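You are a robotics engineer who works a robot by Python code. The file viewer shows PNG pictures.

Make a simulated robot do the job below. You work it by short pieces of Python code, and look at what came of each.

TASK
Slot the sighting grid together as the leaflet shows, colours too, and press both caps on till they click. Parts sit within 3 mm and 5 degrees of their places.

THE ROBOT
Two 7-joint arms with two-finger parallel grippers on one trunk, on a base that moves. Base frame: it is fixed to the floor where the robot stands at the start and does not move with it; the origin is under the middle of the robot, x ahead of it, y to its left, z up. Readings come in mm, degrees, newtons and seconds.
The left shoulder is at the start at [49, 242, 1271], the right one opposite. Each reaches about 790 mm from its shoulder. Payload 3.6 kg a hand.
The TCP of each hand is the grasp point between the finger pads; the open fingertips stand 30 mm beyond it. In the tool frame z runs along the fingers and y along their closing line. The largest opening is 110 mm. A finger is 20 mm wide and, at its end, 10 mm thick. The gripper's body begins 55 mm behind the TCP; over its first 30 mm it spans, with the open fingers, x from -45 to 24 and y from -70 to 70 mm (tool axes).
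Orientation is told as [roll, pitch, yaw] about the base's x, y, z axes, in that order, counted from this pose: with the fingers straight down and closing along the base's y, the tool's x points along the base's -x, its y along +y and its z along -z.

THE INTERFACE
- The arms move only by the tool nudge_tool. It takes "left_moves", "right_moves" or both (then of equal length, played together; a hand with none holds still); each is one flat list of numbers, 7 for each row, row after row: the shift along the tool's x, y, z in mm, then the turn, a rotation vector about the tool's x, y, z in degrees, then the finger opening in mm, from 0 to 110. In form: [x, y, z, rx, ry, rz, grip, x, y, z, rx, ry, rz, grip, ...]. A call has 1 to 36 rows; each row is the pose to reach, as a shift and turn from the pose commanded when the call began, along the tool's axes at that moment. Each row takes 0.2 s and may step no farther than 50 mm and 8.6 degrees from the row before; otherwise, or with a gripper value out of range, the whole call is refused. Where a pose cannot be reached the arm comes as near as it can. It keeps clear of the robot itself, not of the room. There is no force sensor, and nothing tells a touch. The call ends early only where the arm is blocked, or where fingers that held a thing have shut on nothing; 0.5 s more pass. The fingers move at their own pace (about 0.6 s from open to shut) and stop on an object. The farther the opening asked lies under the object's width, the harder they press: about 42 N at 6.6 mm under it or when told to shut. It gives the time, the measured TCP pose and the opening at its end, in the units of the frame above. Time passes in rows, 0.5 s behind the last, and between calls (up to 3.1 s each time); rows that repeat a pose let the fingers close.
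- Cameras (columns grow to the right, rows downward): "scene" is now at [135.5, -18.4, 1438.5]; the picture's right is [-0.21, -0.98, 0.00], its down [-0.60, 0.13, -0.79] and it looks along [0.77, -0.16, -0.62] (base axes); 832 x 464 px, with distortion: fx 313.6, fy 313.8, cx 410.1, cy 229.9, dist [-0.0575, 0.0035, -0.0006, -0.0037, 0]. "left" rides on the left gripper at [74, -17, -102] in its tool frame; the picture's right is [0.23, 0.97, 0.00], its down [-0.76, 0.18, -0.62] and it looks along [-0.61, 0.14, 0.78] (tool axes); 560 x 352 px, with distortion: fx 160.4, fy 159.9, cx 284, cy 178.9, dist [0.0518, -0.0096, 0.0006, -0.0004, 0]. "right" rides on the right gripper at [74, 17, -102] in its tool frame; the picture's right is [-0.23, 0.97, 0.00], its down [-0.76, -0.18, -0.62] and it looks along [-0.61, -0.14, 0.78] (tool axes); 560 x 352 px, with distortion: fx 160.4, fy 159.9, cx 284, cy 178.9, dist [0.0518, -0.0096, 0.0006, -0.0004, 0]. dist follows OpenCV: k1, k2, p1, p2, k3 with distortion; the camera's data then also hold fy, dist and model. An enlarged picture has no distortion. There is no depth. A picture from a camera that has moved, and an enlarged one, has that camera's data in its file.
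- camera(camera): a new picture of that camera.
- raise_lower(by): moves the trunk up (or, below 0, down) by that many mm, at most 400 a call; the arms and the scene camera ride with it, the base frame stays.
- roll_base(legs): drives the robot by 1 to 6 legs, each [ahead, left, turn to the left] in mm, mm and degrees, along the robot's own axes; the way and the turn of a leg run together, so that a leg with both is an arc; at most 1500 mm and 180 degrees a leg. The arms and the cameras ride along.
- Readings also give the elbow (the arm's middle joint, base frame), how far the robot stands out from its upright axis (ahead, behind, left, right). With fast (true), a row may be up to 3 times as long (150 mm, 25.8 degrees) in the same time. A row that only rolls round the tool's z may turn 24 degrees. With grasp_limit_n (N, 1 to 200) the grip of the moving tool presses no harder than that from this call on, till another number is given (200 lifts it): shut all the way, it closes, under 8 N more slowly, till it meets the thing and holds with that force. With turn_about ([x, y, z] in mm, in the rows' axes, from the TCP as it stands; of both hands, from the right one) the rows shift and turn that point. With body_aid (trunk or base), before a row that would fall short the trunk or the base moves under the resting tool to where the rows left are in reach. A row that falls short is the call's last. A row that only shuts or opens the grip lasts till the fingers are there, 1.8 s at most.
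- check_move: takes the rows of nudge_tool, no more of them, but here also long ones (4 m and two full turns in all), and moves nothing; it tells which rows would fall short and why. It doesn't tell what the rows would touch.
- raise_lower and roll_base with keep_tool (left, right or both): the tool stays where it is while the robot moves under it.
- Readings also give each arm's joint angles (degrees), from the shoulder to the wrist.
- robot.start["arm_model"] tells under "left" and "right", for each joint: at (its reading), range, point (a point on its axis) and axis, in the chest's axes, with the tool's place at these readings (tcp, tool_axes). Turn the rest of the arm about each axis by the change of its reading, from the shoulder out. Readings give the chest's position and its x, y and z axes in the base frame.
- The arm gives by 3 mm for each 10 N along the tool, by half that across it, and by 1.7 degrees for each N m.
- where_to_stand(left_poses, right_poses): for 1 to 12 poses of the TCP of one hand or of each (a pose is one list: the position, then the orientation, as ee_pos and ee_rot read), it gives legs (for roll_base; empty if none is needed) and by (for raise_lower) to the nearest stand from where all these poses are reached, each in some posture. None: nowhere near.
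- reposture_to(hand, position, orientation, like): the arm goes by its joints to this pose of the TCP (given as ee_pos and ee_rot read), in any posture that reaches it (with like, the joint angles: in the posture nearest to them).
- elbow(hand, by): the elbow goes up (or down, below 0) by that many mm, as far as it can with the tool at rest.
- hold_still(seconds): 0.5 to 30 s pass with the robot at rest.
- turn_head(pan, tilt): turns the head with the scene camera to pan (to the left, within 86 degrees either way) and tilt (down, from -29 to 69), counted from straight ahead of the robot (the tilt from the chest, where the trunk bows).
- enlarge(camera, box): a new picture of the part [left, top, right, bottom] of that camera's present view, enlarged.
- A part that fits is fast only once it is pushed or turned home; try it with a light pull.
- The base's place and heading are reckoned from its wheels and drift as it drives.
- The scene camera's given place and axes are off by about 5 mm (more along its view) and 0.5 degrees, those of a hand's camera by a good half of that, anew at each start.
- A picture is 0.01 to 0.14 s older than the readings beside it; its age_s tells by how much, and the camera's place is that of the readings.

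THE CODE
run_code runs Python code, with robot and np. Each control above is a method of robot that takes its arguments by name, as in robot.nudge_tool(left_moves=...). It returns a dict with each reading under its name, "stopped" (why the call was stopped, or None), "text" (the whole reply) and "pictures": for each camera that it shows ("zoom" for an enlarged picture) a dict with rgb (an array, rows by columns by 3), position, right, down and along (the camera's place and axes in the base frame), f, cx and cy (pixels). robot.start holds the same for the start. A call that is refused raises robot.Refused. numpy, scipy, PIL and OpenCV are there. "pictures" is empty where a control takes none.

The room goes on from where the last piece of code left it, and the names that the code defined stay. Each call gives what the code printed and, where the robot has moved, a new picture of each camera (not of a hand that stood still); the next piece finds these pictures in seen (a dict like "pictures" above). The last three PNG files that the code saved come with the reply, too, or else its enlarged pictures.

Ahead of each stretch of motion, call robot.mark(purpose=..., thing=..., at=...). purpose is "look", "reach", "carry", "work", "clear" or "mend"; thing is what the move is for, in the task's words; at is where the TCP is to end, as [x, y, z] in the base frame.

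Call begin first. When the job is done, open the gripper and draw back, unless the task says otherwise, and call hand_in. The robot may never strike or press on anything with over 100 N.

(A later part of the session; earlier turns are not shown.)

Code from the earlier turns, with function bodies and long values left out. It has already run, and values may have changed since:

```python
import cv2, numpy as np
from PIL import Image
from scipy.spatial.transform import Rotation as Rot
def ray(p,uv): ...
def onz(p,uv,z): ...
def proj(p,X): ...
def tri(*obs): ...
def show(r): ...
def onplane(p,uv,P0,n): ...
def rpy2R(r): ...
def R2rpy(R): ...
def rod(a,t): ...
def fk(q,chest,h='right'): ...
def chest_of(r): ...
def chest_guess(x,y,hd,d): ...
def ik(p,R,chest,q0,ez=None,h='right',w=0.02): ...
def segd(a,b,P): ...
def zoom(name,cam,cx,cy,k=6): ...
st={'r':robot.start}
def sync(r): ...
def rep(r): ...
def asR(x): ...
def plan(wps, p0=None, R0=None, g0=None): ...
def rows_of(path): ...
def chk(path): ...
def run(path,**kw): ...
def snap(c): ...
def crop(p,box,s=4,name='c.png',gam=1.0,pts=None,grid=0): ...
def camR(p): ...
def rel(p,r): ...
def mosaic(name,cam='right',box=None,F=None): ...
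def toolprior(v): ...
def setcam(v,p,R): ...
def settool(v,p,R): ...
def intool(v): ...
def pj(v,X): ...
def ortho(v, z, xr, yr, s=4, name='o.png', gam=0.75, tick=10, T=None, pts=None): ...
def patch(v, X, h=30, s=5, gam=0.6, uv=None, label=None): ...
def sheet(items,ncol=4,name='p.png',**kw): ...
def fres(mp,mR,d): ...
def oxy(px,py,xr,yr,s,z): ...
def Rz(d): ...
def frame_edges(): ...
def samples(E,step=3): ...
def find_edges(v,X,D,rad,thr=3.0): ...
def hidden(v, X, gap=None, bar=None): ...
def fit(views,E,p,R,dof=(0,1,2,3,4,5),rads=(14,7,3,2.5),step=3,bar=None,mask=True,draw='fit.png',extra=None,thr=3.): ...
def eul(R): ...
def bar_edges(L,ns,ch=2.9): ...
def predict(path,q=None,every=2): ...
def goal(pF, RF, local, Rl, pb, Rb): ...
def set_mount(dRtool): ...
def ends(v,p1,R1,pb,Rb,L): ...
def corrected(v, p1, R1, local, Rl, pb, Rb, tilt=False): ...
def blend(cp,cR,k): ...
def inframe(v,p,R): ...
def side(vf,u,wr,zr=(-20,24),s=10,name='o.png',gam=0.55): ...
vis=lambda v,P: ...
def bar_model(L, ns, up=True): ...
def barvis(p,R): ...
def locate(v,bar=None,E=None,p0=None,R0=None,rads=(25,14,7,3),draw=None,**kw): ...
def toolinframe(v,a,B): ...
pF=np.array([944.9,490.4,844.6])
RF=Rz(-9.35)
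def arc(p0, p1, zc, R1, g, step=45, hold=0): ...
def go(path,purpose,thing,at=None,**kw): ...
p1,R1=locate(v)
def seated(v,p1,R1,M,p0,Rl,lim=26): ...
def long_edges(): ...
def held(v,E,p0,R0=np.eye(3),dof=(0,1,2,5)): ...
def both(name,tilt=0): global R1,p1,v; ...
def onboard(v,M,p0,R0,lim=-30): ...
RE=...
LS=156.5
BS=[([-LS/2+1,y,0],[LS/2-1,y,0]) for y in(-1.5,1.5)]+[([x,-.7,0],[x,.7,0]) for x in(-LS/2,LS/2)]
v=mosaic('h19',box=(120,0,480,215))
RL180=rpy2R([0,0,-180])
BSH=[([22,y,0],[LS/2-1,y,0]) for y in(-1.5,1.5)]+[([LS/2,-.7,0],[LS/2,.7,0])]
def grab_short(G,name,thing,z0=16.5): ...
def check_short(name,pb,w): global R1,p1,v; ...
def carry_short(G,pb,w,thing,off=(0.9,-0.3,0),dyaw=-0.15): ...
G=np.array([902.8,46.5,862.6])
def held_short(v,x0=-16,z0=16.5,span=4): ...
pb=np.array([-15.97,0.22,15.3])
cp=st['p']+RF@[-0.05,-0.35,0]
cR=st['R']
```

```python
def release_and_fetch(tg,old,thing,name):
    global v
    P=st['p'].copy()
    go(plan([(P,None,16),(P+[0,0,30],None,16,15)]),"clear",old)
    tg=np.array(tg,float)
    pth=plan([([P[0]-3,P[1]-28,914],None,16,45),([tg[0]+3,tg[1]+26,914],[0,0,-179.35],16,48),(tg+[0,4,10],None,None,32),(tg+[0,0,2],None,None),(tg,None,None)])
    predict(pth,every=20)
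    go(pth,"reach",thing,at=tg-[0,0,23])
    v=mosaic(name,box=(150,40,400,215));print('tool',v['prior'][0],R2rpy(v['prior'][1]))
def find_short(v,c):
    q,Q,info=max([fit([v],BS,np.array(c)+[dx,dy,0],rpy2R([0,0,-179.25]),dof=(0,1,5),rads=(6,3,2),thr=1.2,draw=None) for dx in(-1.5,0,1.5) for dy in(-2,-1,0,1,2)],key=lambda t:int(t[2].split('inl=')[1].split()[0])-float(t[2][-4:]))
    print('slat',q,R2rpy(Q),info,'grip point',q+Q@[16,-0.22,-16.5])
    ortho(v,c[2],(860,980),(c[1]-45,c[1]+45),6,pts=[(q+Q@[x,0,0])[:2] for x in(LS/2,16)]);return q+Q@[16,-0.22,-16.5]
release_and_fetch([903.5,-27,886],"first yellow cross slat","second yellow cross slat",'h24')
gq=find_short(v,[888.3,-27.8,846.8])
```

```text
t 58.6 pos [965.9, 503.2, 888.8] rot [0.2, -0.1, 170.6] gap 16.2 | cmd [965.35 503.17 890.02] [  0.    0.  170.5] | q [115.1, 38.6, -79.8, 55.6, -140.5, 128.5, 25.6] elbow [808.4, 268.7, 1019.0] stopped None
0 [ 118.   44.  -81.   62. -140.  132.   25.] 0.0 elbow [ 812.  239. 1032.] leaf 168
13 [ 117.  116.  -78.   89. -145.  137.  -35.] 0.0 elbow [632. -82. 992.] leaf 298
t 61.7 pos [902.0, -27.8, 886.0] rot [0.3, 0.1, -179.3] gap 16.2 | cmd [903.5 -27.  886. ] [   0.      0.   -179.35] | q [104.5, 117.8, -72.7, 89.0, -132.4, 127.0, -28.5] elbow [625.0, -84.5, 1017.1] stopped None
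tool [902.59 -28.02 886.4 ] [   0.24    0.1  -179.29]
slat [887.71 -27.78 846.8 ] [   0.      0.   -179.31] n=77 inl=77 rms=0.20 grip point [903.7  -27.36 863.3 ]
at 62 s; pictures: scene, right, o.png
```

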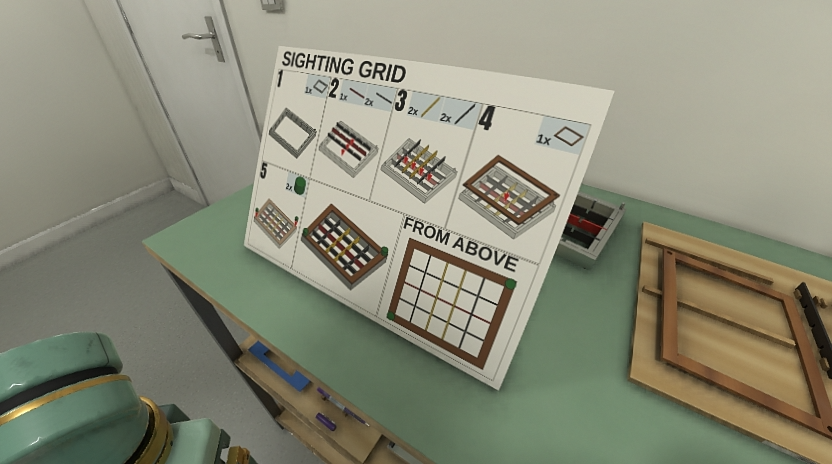

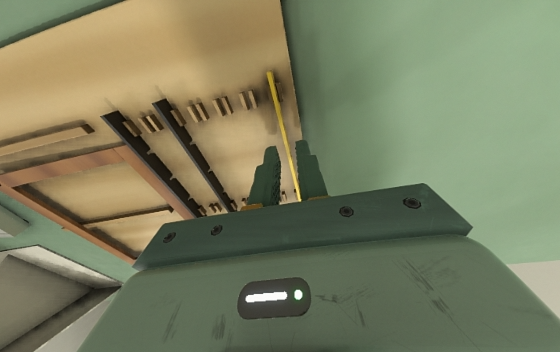

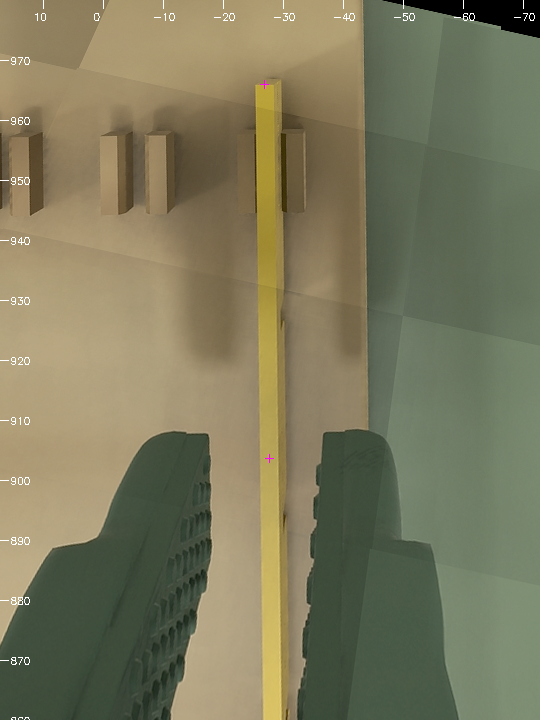

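```python
G=np.array([904.2,-26.6,862.6])
pb=grab_short(G,'h25',"second yellow cross slat")
def carry_short(G,pb,w,thing,off=(1.95,-2.3,0),dyaw=-0.12,h=4.5):
    gp,gR=goal(pF,RF,[0,w,16+h],RL180,pb+[0,0,1],np.eye(3));gp=gp+off;gR=Rz(dyaw)@gR
    pth=plan([(G+[0,0,30],None,0,15),([G[0]+2,G[1]+15,914],None,0,45),([gp[0]-2,gp[1]-18,914],gR,0,47),(gp+[0,-2,14],None,0,45),(gp+[0,0,5],None,0),(gp+[0,0,1.5],None,0),(gp,None,0)])
    predict(pth,every=20)
    return go(pth,"carry",thing,at=gp-[0,0,16+h])
r=carry_short(G,pb,-18.25,"second yellow cross slat")
pb,q,e_=check_short('h26',pb,-18.25)
```

```text
t 63.3 pos [903.6, -28.3, 861.3] rot [0.3, 0.1, -179.3] gap 1.9 | cmd [904.2 -26.6 862.6] [   0.      0.   -179.35] | q [109.9, 117.8, -79.4, 89.9, -132.9, 123.8, -26.3] elbow [623.5, -87.7, 1003.2] stopped None
held [-15.97   0.22  14.2 ] [0.   0.   0.15] n=43 inl=43 rms=0.26 {0: 0.2, 1: -0.2, 2: 0.0}
0 [ 108.  117.  -76.   89. -133.  126.  -28.] 0.0 elbow [ 626.  -84. 1011.] leaf 298
16 [ 106.   45.  -65.   67. -154.  138.   21.] 0.0 elbow [814. 231. 988.] leaf 180
t 67.0 pos [959.8, 468.0, 880.6] rot [0.1, -0.1, 170.8] gap 1.9 | cmd [959.68 467.71 880.3 ] [  0.     0.   170.53] | q [113.5, 46.6, -79.5, 66.3, -139.0, 127.9, 28.4] elbow [812.7, 226.5, 1012.1] stopped None
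frame [945.09 488.65 844.89] [ 0.05  0.04 -9.32] n=297 inl=297 rms=0.37
held [-15.94   0.22  14.21] [0.  0.  0.1] n=43 inl=43 rms=0.30 {0: 0.2, 1: -0.3, 2: 0.0}
tool [ 17.58 -18.07  36.09] [-0.12  0.06  0.15] | slat top centre [  1.63 -18.37  21.9 ] bottom ends [ 79.86 -18.19   5.82] [-76.64 -18.61   5.98] target w -18.25
at 67 s; pictures: scene, right, fit.png, fit2.png
```

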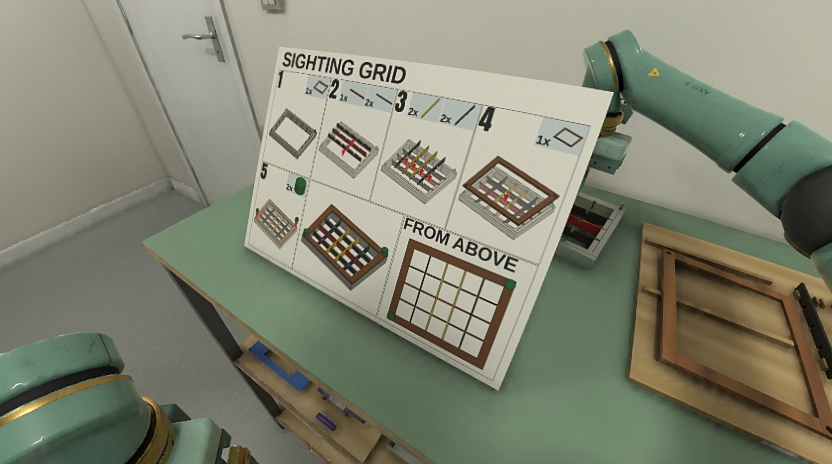

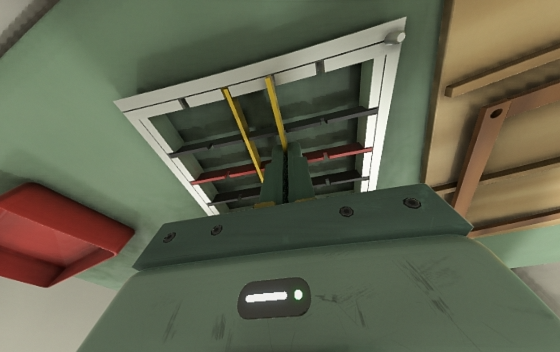

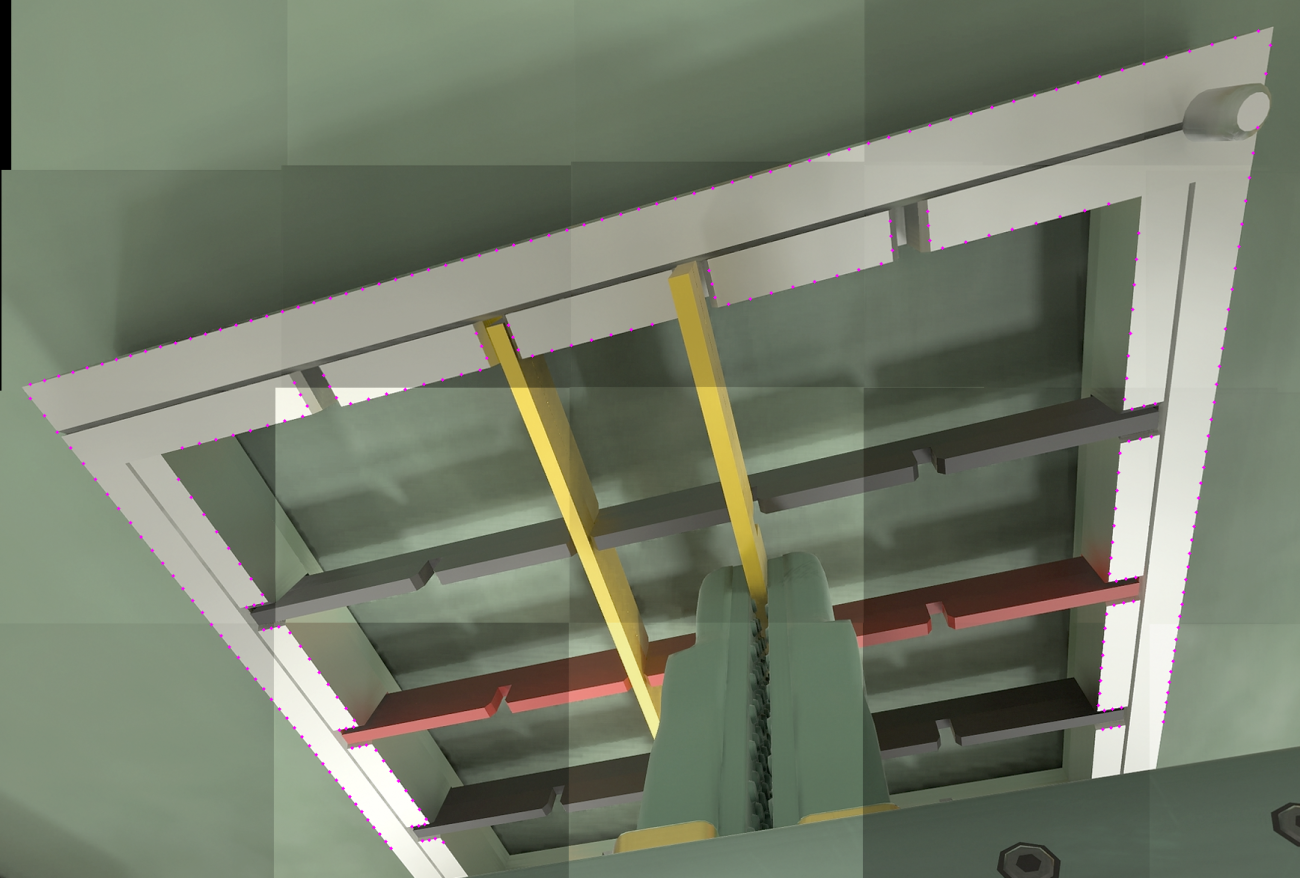

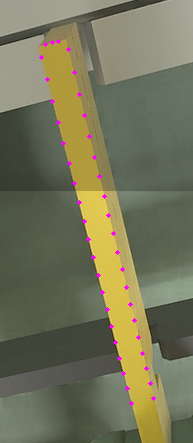

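```python
def align_insert(pb,q,e_,w,thing,n1,n2,u=-0.1):
    # q[2] reads about 1.2 mm high by this fit
    err=np.array([u-q[0],w-q[1],0]);h=q[2]-1.2-16
    cp=st['p']+RF@(0.9*err)-[0,0,h-2];cR=Rz(-0.7*(e_[2]-0.08))@st['R']
    go(plan([(cp,cR,0,2)]),"carry",thing,at=cp-[0,0,18])
    pb1,q,e_=check_short(n1,pb,w)
    err=np.array([u-q[0],w-q[1],0])
    if np.abs(pb1-pb).max()>1 or abs(err[0])>0.7 or abs(err[1])>0.7 or abs(e_[2]-0.08)>0.3:
        print('not inserted');return pb1,q,e_
    cp=st['p']+RF@(0.7*err);cR=Rz(-0.5*(e_[2]-0.08))@st['R'];d=q[2]-1.2+0.7
    go(plan([(cp-[0,0,12],cR,0,2.4),(cp-[0,0,d],cR,0,3.5)]),"work",thing)
    out=check_short(n2,pb,w)
    ortho(inframe(v,p1,R1),-0.3,(-45,92),(-104,104),6,'o.png',tick=6);return out
pb2,q,e_=align_insert(pb,q,e_,-18.25,"second yellow cross slat",'h27','h28')
```

```text
t 67.8 pos [957.4, 470.4, 876.4] rot [0.1, -0.2, 170.8] gap 1.9 | cmd [958.16 468.07 877.6 ] [  0.     0.   170.48] | q [112.8, 46.9, -79.2, 67.2, -138.9, 127.6, 29.2] elbow [812.3, 223.2, 1007.7] stopped None
frame [945.67 490.4  844.83] [ 0.04  0.02 -9.35] n=291 inl=291 rms=0.42
held [-15.93   0.22  14.15] [0.   0.   0.12] n=43 inl=43 rms=0.29 {0: 0.2, 1: -0.3, 2: 0.0}
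tool [ 15.29 -18.52  32.71] [-0.14  0.11  0.11] | slat top centre [ -0.67 -18.81  18.6 ] bottom ends [ 77.55 -18.69   2.45] [-78.95 -19.01   2.75] target w -18.25
t 69.7 pos [958.5, 470.8, 860.1] rot [0.1, -0.2, 170.8] gap 1.9 | cmd [958.62 468.39 859.5 ] [  0.     0.   170.46] | q [110.4, 47.0, -78.3, 67.7, -138.6, 125.3, 30.8] elbow [814.7, 221.4, 998.1] stopped None
frame [945.4  489.85 844.64] [ 0.02 -0.02 -9.29] n=252 inl=252 rms=0.48
held [-15.91   0.22  14.  ] [0.   0.   0.16] n=43 inl=43 rms=0.34 {0: 0.2, 1: -0.3, 2: 0.0}
tool [ 15.69 -17.97  15.42] [-0.13  0.13  0.09] | slat top centre [ -0.25 -18.24   1.45] bottom ends [ 77.97 -18.16 -14.72] [-78.53 -18.4  -14.37] target w -18.25
at 70 s; pictures: scene, right, fit.png, fit2.png, o.png
```

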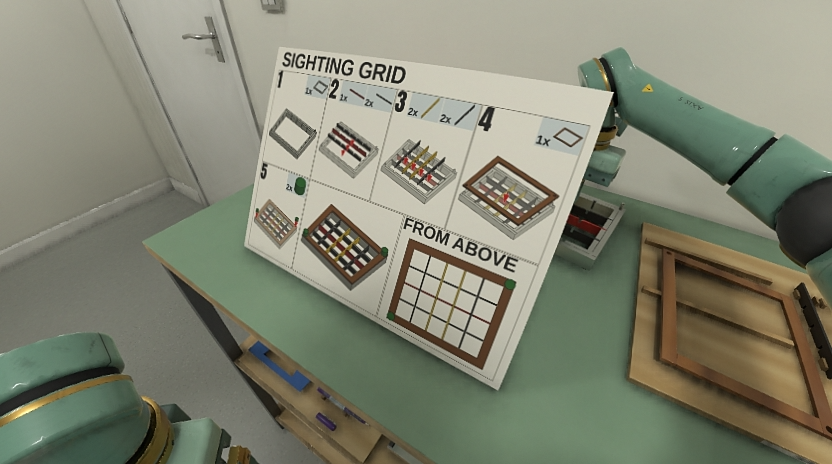

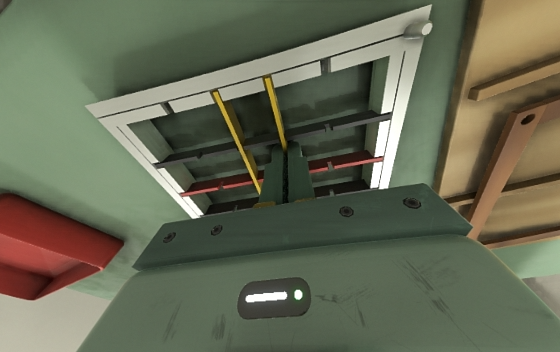

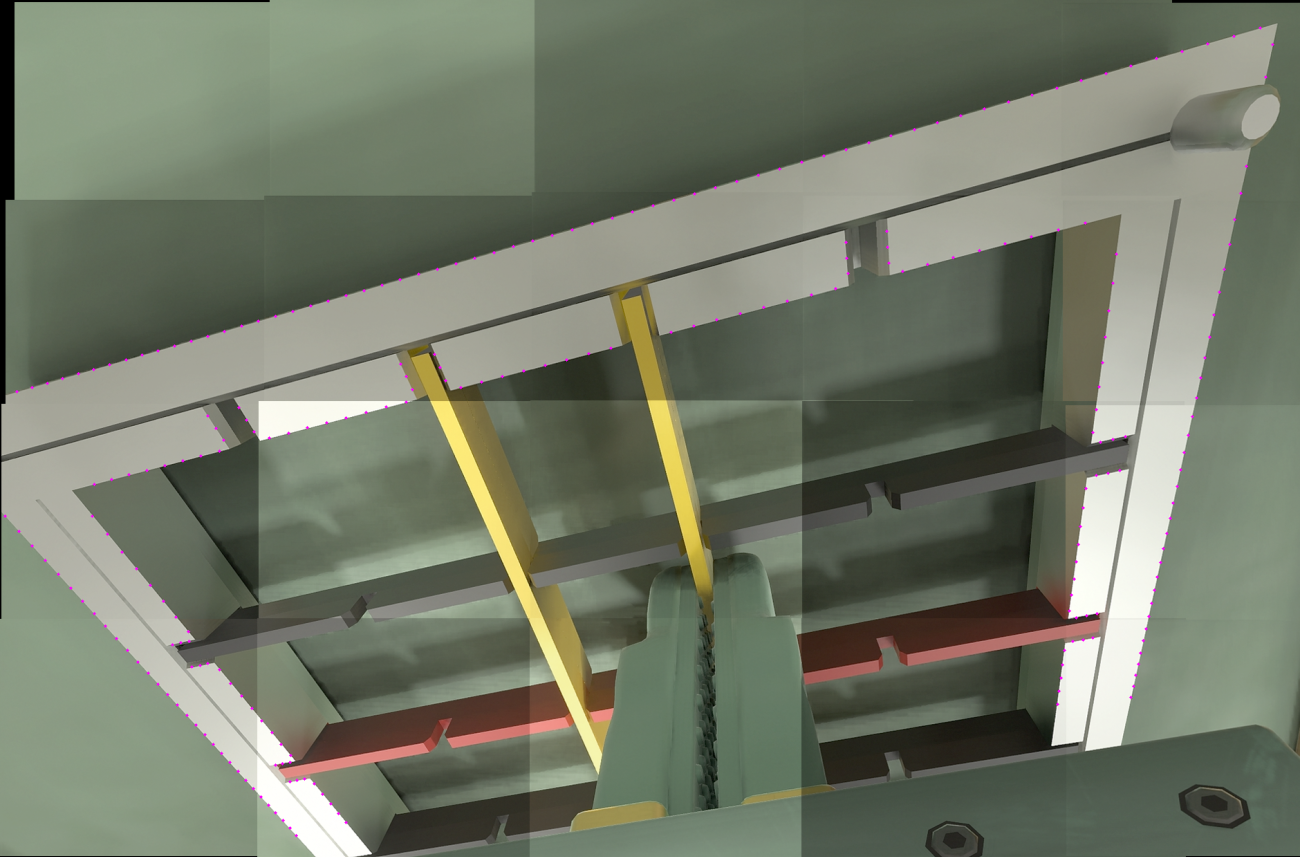

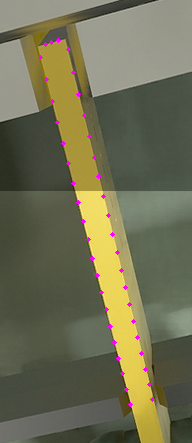

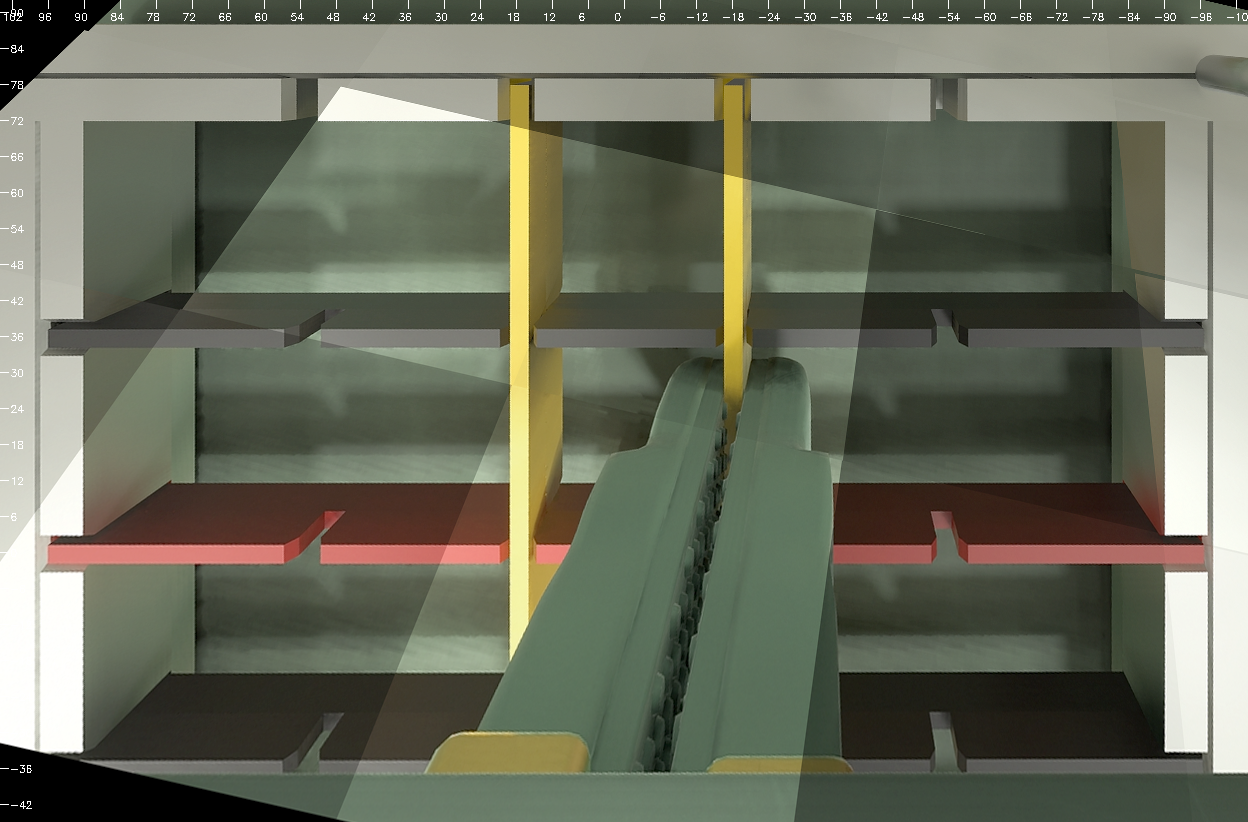

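```python
release_and_fetch([903,71.6,886],"second yellow cross slat","first black cross slat",'h29')
gq=find_short(v,[887,70.5,846.8])
```

```text
t 71.0 pos [957.1, 467.4, 888.2] rot [0.1, -0.1, 170.3] gap 16.0 | cmd [958.62 468.39 889.5 ] [  0.     0.   170.46] | q [114.7, 46.6, -80.2, 66.5, -138.8, 129.0, 28.6] elbow [816.8, 223.5, 1017.3] stopped None
0 [ 118.   51.  -82.   71. -139.  133.   26.] 0.0 elbow [ 814.  199. 1030.] leaf 183
11 [ 121.  110.  -82.  100. -143.  138.  -18.] 0.0 elbow [664. -65. 987.] leaf 298
t 73.6 pos [901.3, 72.2, 885.6] rot [0.1, -0.2, -179.4] gap 16.0 | cmd [903.   71.6 886. ] [   0.      0.   -179.35] | q [110.0, 110.6, -74.9, 100.6, -134.8, 131.3, -12.5] elbow [659.6, -68.3, 1006.1] stopped None
tool [901.41  71.48 885.62] [   0.04   -0.19 -179.48]
slat [886.62  69.22 846.8 ] [   0.      0.   -179.28] n=62 inl=62 rms=0.19 grip point [902.62  69.64 863.3 ]
at 74 s; pictures: scene, right, o.png
```

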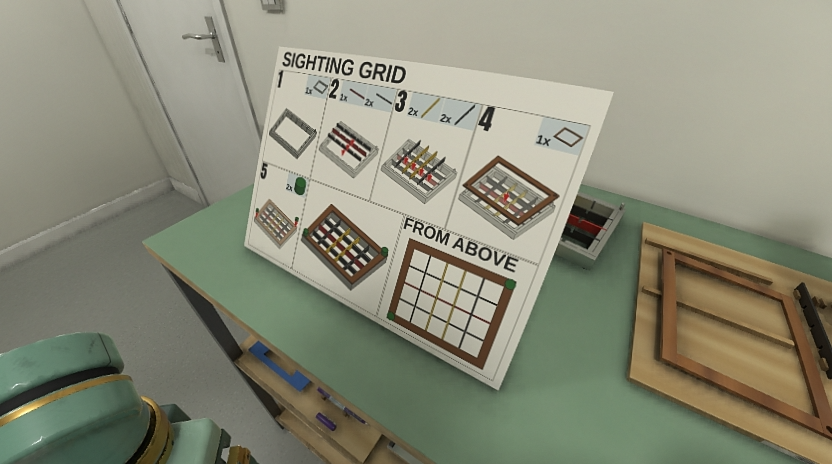

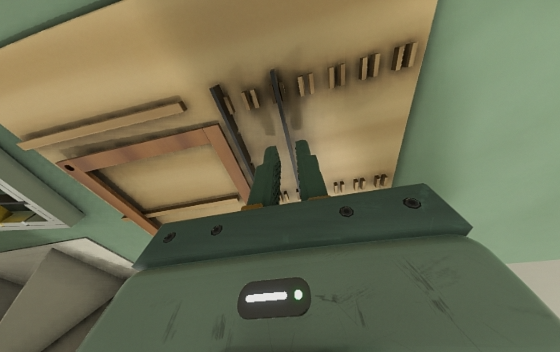

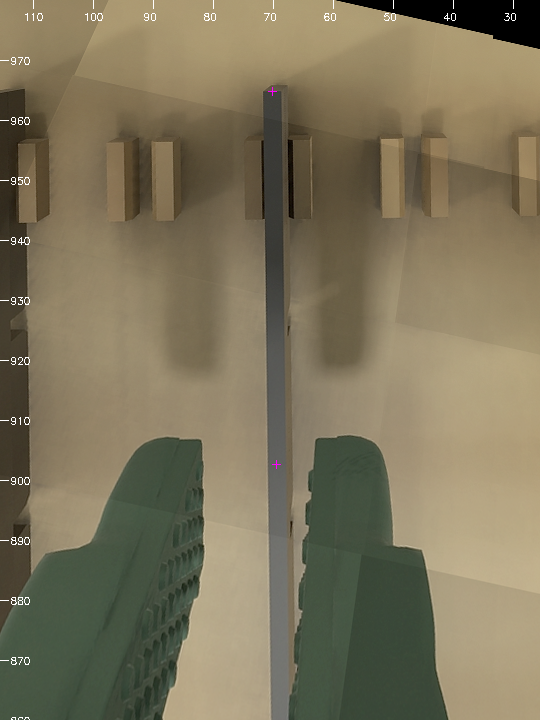

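```python
G=np.array([903.8,70.2,863.1])
pb=grab_short(G,'h30',"first black cross slat")
r=carry_short(G,pb,53.75,"first black cross slat",off=(1.8,-2.2,0))
pb,q,e_=check_short('h31',pb,53.75)
```

```text
t 75.4 pos [903.9, 71.8, 861.8] rot [0.1, -0.3, -179.1] gap 1.8 | cmd [903.8  70.2 863.1] [   0.      0.   -179.35] | q [111.7, 111.1, -80.3, 101.0, -132.3, 125.4, -9.7] elbow [657.5, -66.5, 1001.3] stopped None
held [-16.46   0.22  14.58] [0.   0.   0.19] n=41 inl=41 rms=0.27 {0: 0.2, 1: -0.2, 2: 0.0}
0 [ 110.  111.  -77.  101. -133.  128.  -11.] 0.0 elbow [ 658.  -69. 1005.] leaf 298
16 [ 111.   28.  -68.   42. -155.  131.   18.] 0.0 elbow [ 793.  320. 1008.] leaf 135
t 79.0 pos [970.5, 540.2, 881.1] rot [0.1, -0.2, 170.7] gap 1.8 | cmd [971.71 538.78 880.68] [  0.     0.   170.53] | q [115.2, 29.3, -80.8, 41.6, -140.0, 125.2, 22.6] elbow [794.9, 319.3, 1020.2] stopped None
frame [945.86 489.06 845.05] [ 0.21  0.09 -9.44] n=210 inl=210 rms=0.48
held [-16.45   0.22  14.87] [0.   0.   0.04] n=43 inl=42 rms=0.28 {0: 0.3, 1: -0.3, 2: 0.0}
tool [16.08 54.73 35.77] [-0.26 -0.01  0.17] | slat top centre [-0.37 54.4  20.89] bottom ends [77.88 54.56  4.91] [-78.62  54.09   4.88] target w 53.75
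at 79 s; pictures: scene, right, fit.png, fit2.png
```

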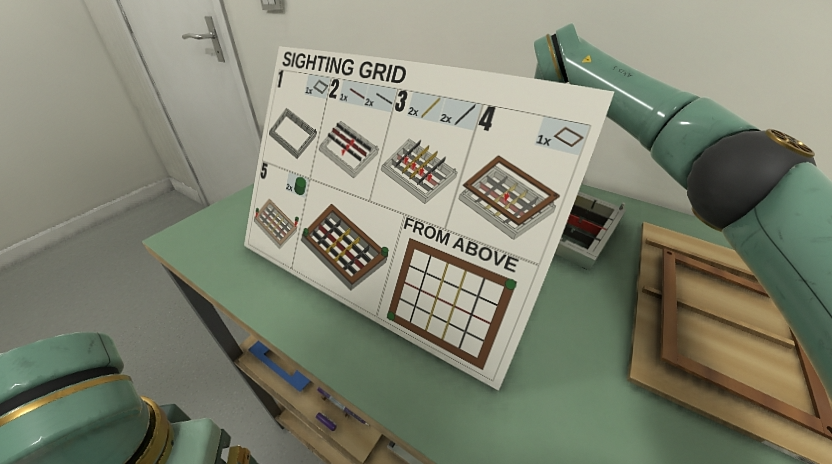

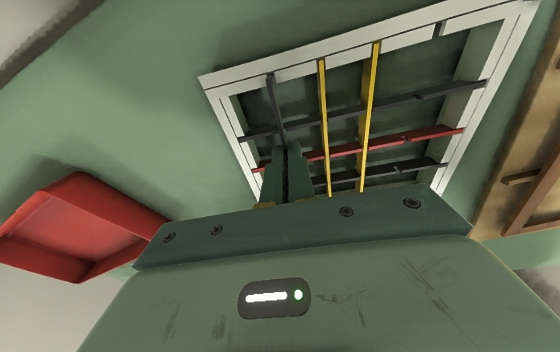

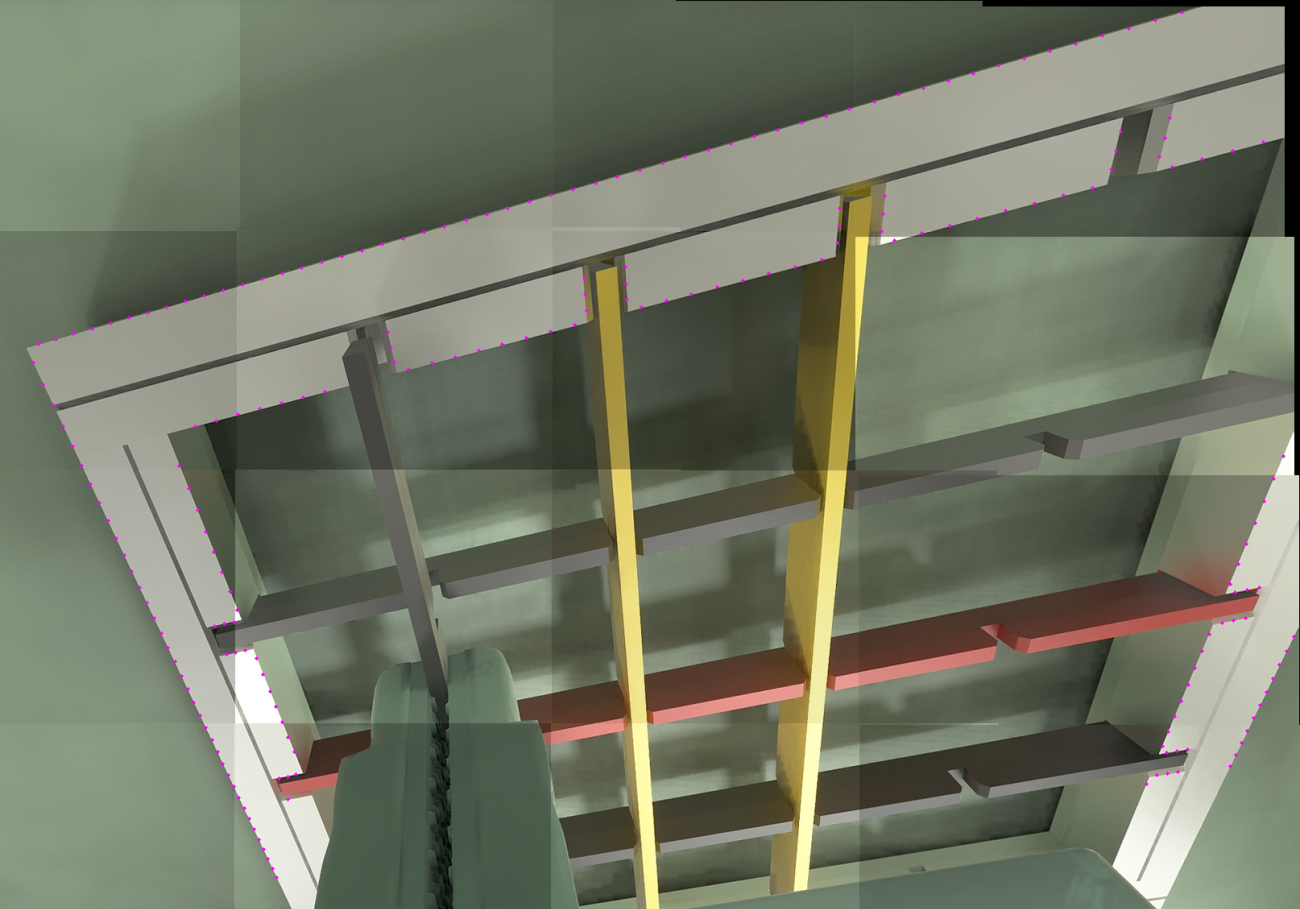

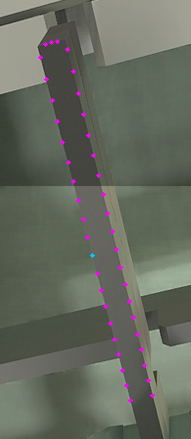

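```python
cp=st['p']+RF@[0.2,-0.45,0];cR=Rz(-0.04)@st['R']
r=go(plan([(cp-[0,0,14],cR,0,2.4),(cp-[0,0,20.6],cR,0,3.5)]),"work","first black cross slat")
pb2,q,e_=check_short('h32',pb,53.75)
ortho(inframe(v,p1,R1),-0.3,(-45,92),(-104,104),6,'o.png',tick=6);
```

```text
t 80.9 pos [971.5, 538.6, 859.9] rot [0.0, -0.2, 170.7] gap 1.8 | cmd [971.83 538.3  860.08] [  0.     0.   170.49] | q [112.7, 30.3, -79.6, 43.2, -139.5, 122.7, 24.8] elbow [795.5, 311.8, 1011.7] stopped None
frame [945.74 489.28 844.69] [ 0.08  0.08 -9.32] n=179 inl=179 rms=0.46
held [-15.88   0.22  14.18] [0.   0.   0.15] n=39 inl=36 rms=0.31 {0: 0.2, 1: -0.5, 2: 0.0}
tool [16.9  53.84 16.17] [-0.09  0.1   0.01] | slat top centre [ 1.   53.59  2.01] bottom ends [ 79.22  53.58 -14.12] [-77.28  53.55 -13.86] target w 53.75
at 81 s; pictures: scene, right, fit.png, fit2.png, o.png
```

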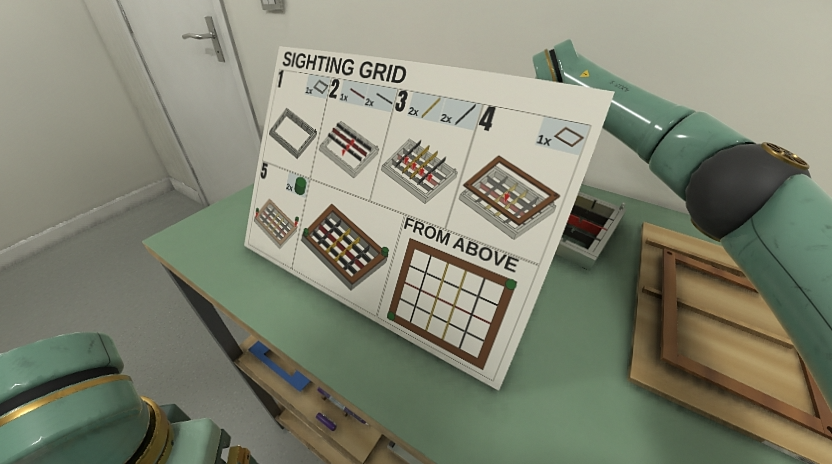

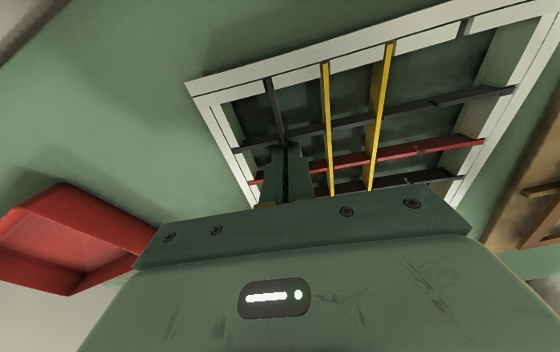

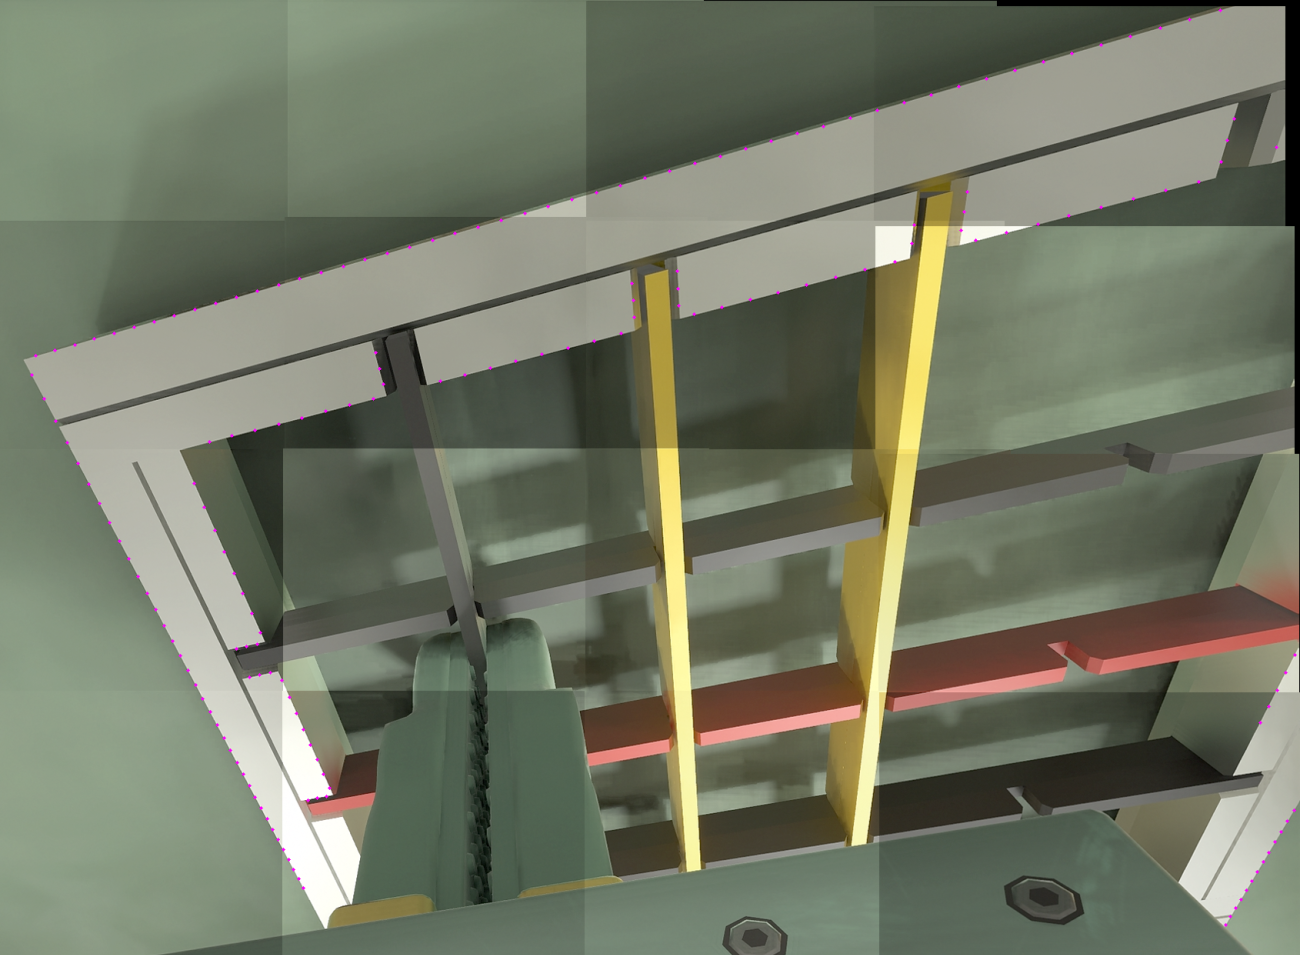

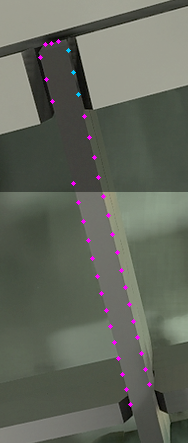

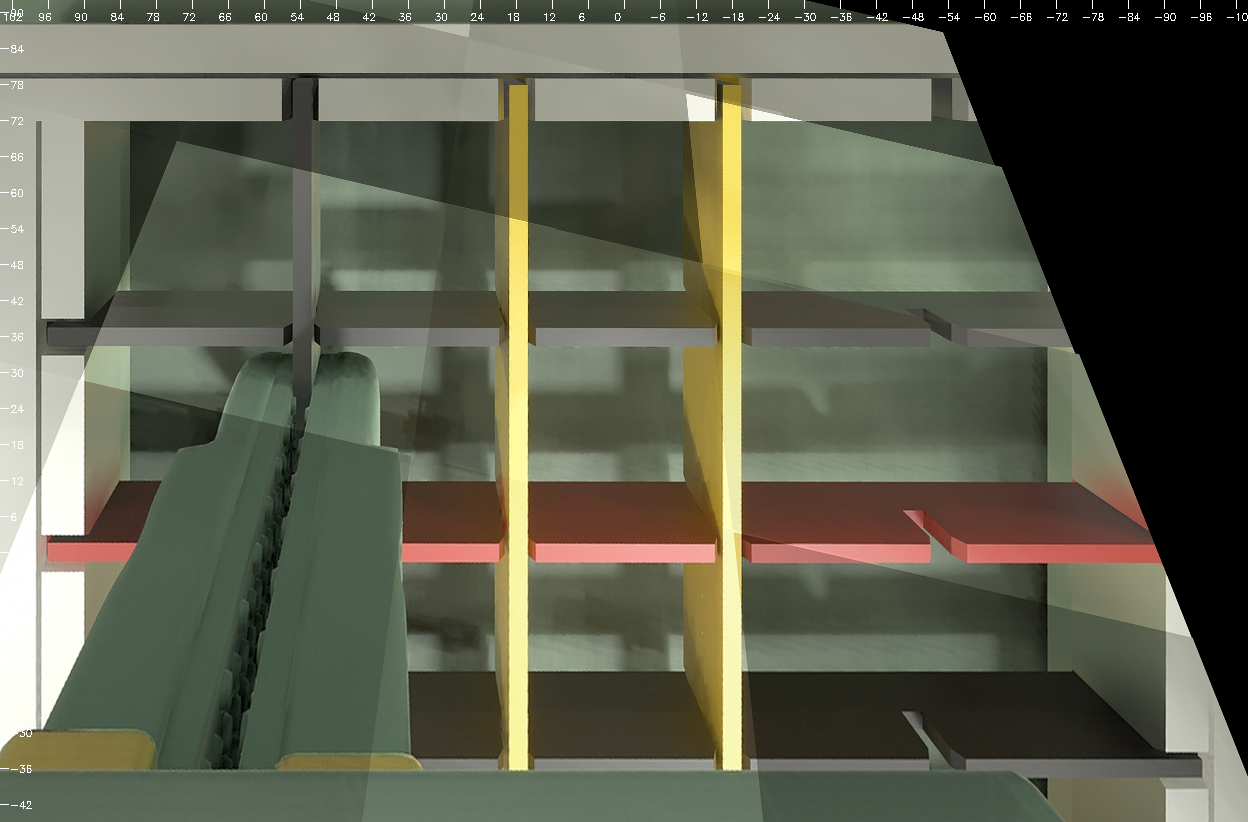

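```python
def release_and_fetch(tg,old,thing,name,d=(0,0,0)):
    global v
    P=st['p']+np.array(d)
    go(plan(([(P,None,0)] if np.any(d) else [])+[(P,None,16),(P+[0,0,30],None,16,15)]),"clear",old)
    tg=np.array(tg,float)
    pth=plan([([P[0]-3,P[1]-28,914],None,16,45),([tg[0]+3,tg[1]+26,914],[0,0,-179.35],16,48),(tg+[0,4,10],None,None,32),(tg+[0,0,2],None,None),(tg,None,None)])
    go(pth,"reach",thing,at=tg-[0,0,20])
    v=mosaic(name,box=(20,0,400,215));print('tool',v['prior'][0],R2rpy(v['prior'][1]))
release_and_fetch([902.5,120,886],"first black cross slat","second black cross slat",'h33',d=RF@[-0.5,0,-0.8])
gq=find_short(v,[886.2,119.3,846.5])
pR,RR,info=fit([v],RE,[827.2,221.6,839.5],Rot.from_euler('x',3.0,degrees=True).as_matrix()@Rz(90.5),rads=(14,9,5,3,2),thr=2)
print(pR,eul(RR@Rz(-90)),info,[ (pR+RR@[a,b,0]).round(1) for a in(-88,88) for b in(-106,106)])
```

```text
t 82.3 pos [971.3, 538.6, 887.8] rot [0.0, -0.2, 170.7] gap 15.8 | cmd [971.34 538.38 889.28] [  0.     0.   170.49] | q [116.3, 29.5, -81.6, 41.4, -139.4, 125.9, 22.1] elbow [791.1, 313.7, 1028.0] stopped None
t 85.2 pos [903.8, 118.6, 886.7] rot [0.1, 0.0, -179.2] gap 15.8 | cmd [902.5 120.  886. ] [   0.      0.   -179.35] | q [118.6, 105.0, -81.4, 103.5, -138.6, 134.9, -7.1] elbow [683.9, -51.7, 993.3] stopped None
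tool [903.57 118.44 886.17] [   0.08    0.03 -179.25]
slat [887.39 118.42 846.5 ] [   0.      0.   -179.27] n=66 inl=66 rms=0.19 grip point [903.38 118.85 863.  ]
[827.1  220.89 837.51] [ 3.75 -0.05  0.32] n=184 inl=170 rms=0.56 [array([933.6, 133.7, 831.9]), array([721.6, 132.5, 831.7]), array([932.6, 309.3, 843.4]), array([720.6, 308.1, 843.2])]
at 85 s; pictures: scene, right, o.png, fit.png
```

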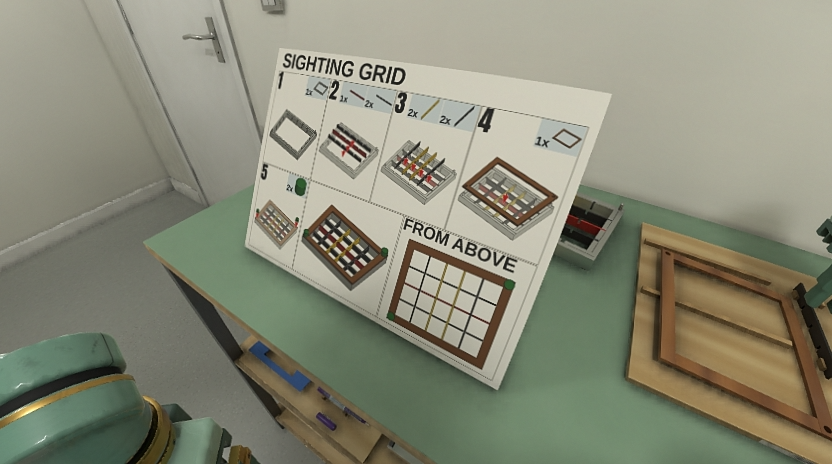

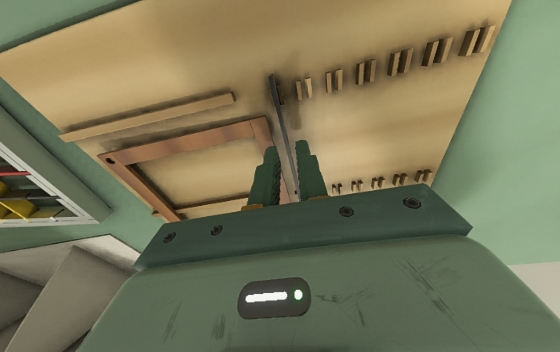

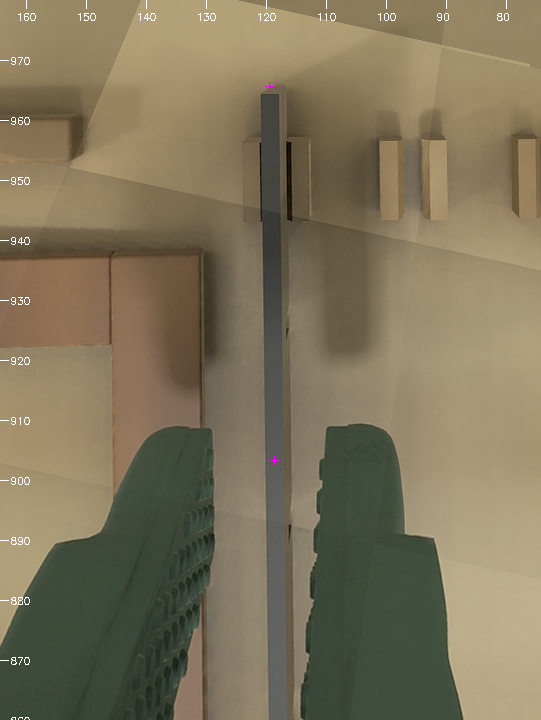

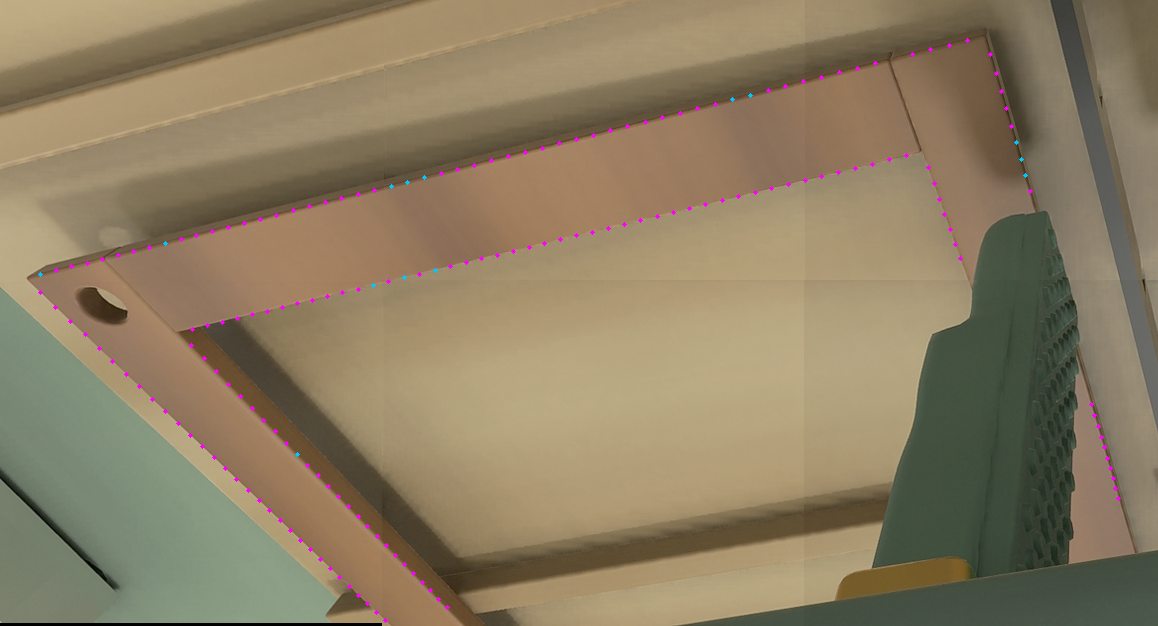

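```python
G=np.array([900.7,120.1,866.2])
pb=grab_short(G,'h34',"second black cross slat",z0=19)
r=carry_short(G,pb,-54.15,"second black cross slat",off=(0.9,-1.7,0))
pb,q,e_=check_short('h35',pb,-54.15)
Image.fromarray(zoom('s35','scene',595,230)['rgb']).save('s.png')
```

```text
t 86.8 pos [902.0, 119.7, 866.1] rot [0.1, 0.0, -179.2] gap 2.0 | cmd [900.7 120.1 866.2] [   0.      0.   -179.35] | q [119.6, 106.1, -85.7, 104.9, -135.7, 129.3, -3.1] elbow [680.1, -56.9, 990.8] stopped None
held [-14.63   0.22  18.2 ] [0.   0.   0.01] n=47 inl=47 rms=0.23 {0: 0.2, 1: -0.2, 2: 0.0}
0 [ 118.  106.  -82.  105. -137.  133.   -5.] 0.0 elbow [682. -53. 994.] leaf 298
13 [ 109.   53.  -73.   75. -144.  133.   27.] 0.0 elbow [ 815.  189. 1000.] leaf 189
t 90.0 pos [952.1, 434.0, 883.3] rot [-0.1, 0.0, 170.7] gap 2.0 | cmd [951.47 433.11 884.3 ] [  0.     0.   170.53] | q [111.9, 53.6, -76.4, 75.6, -140.6, 130.8, 28.8] elbow [814.9, 186.0, 1006.4] stopped None
frame [946.07 488.27 845.33] [ 0.05  0.09 -9.34] n=286 inl=286 rms=0.38
held [-14.61   0.22  18.33] [0.   0.   0.05] n=46 inl=45 rms=0.24 {0: 0.3, 1: -0.2, 2: 0.0}
tool [ 14.3  -53.03  38.6 ] [ 0.05 -0.11  0.09] | slat top centre [ -0.27 -53.26  20.24] bottom ends [ 78.01 -53.13   4.39] [-78.49 -53.37   4.09] target w -54.15
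at 90 s; pictures: scene, right, fit.png, fit2.png, s.png
```

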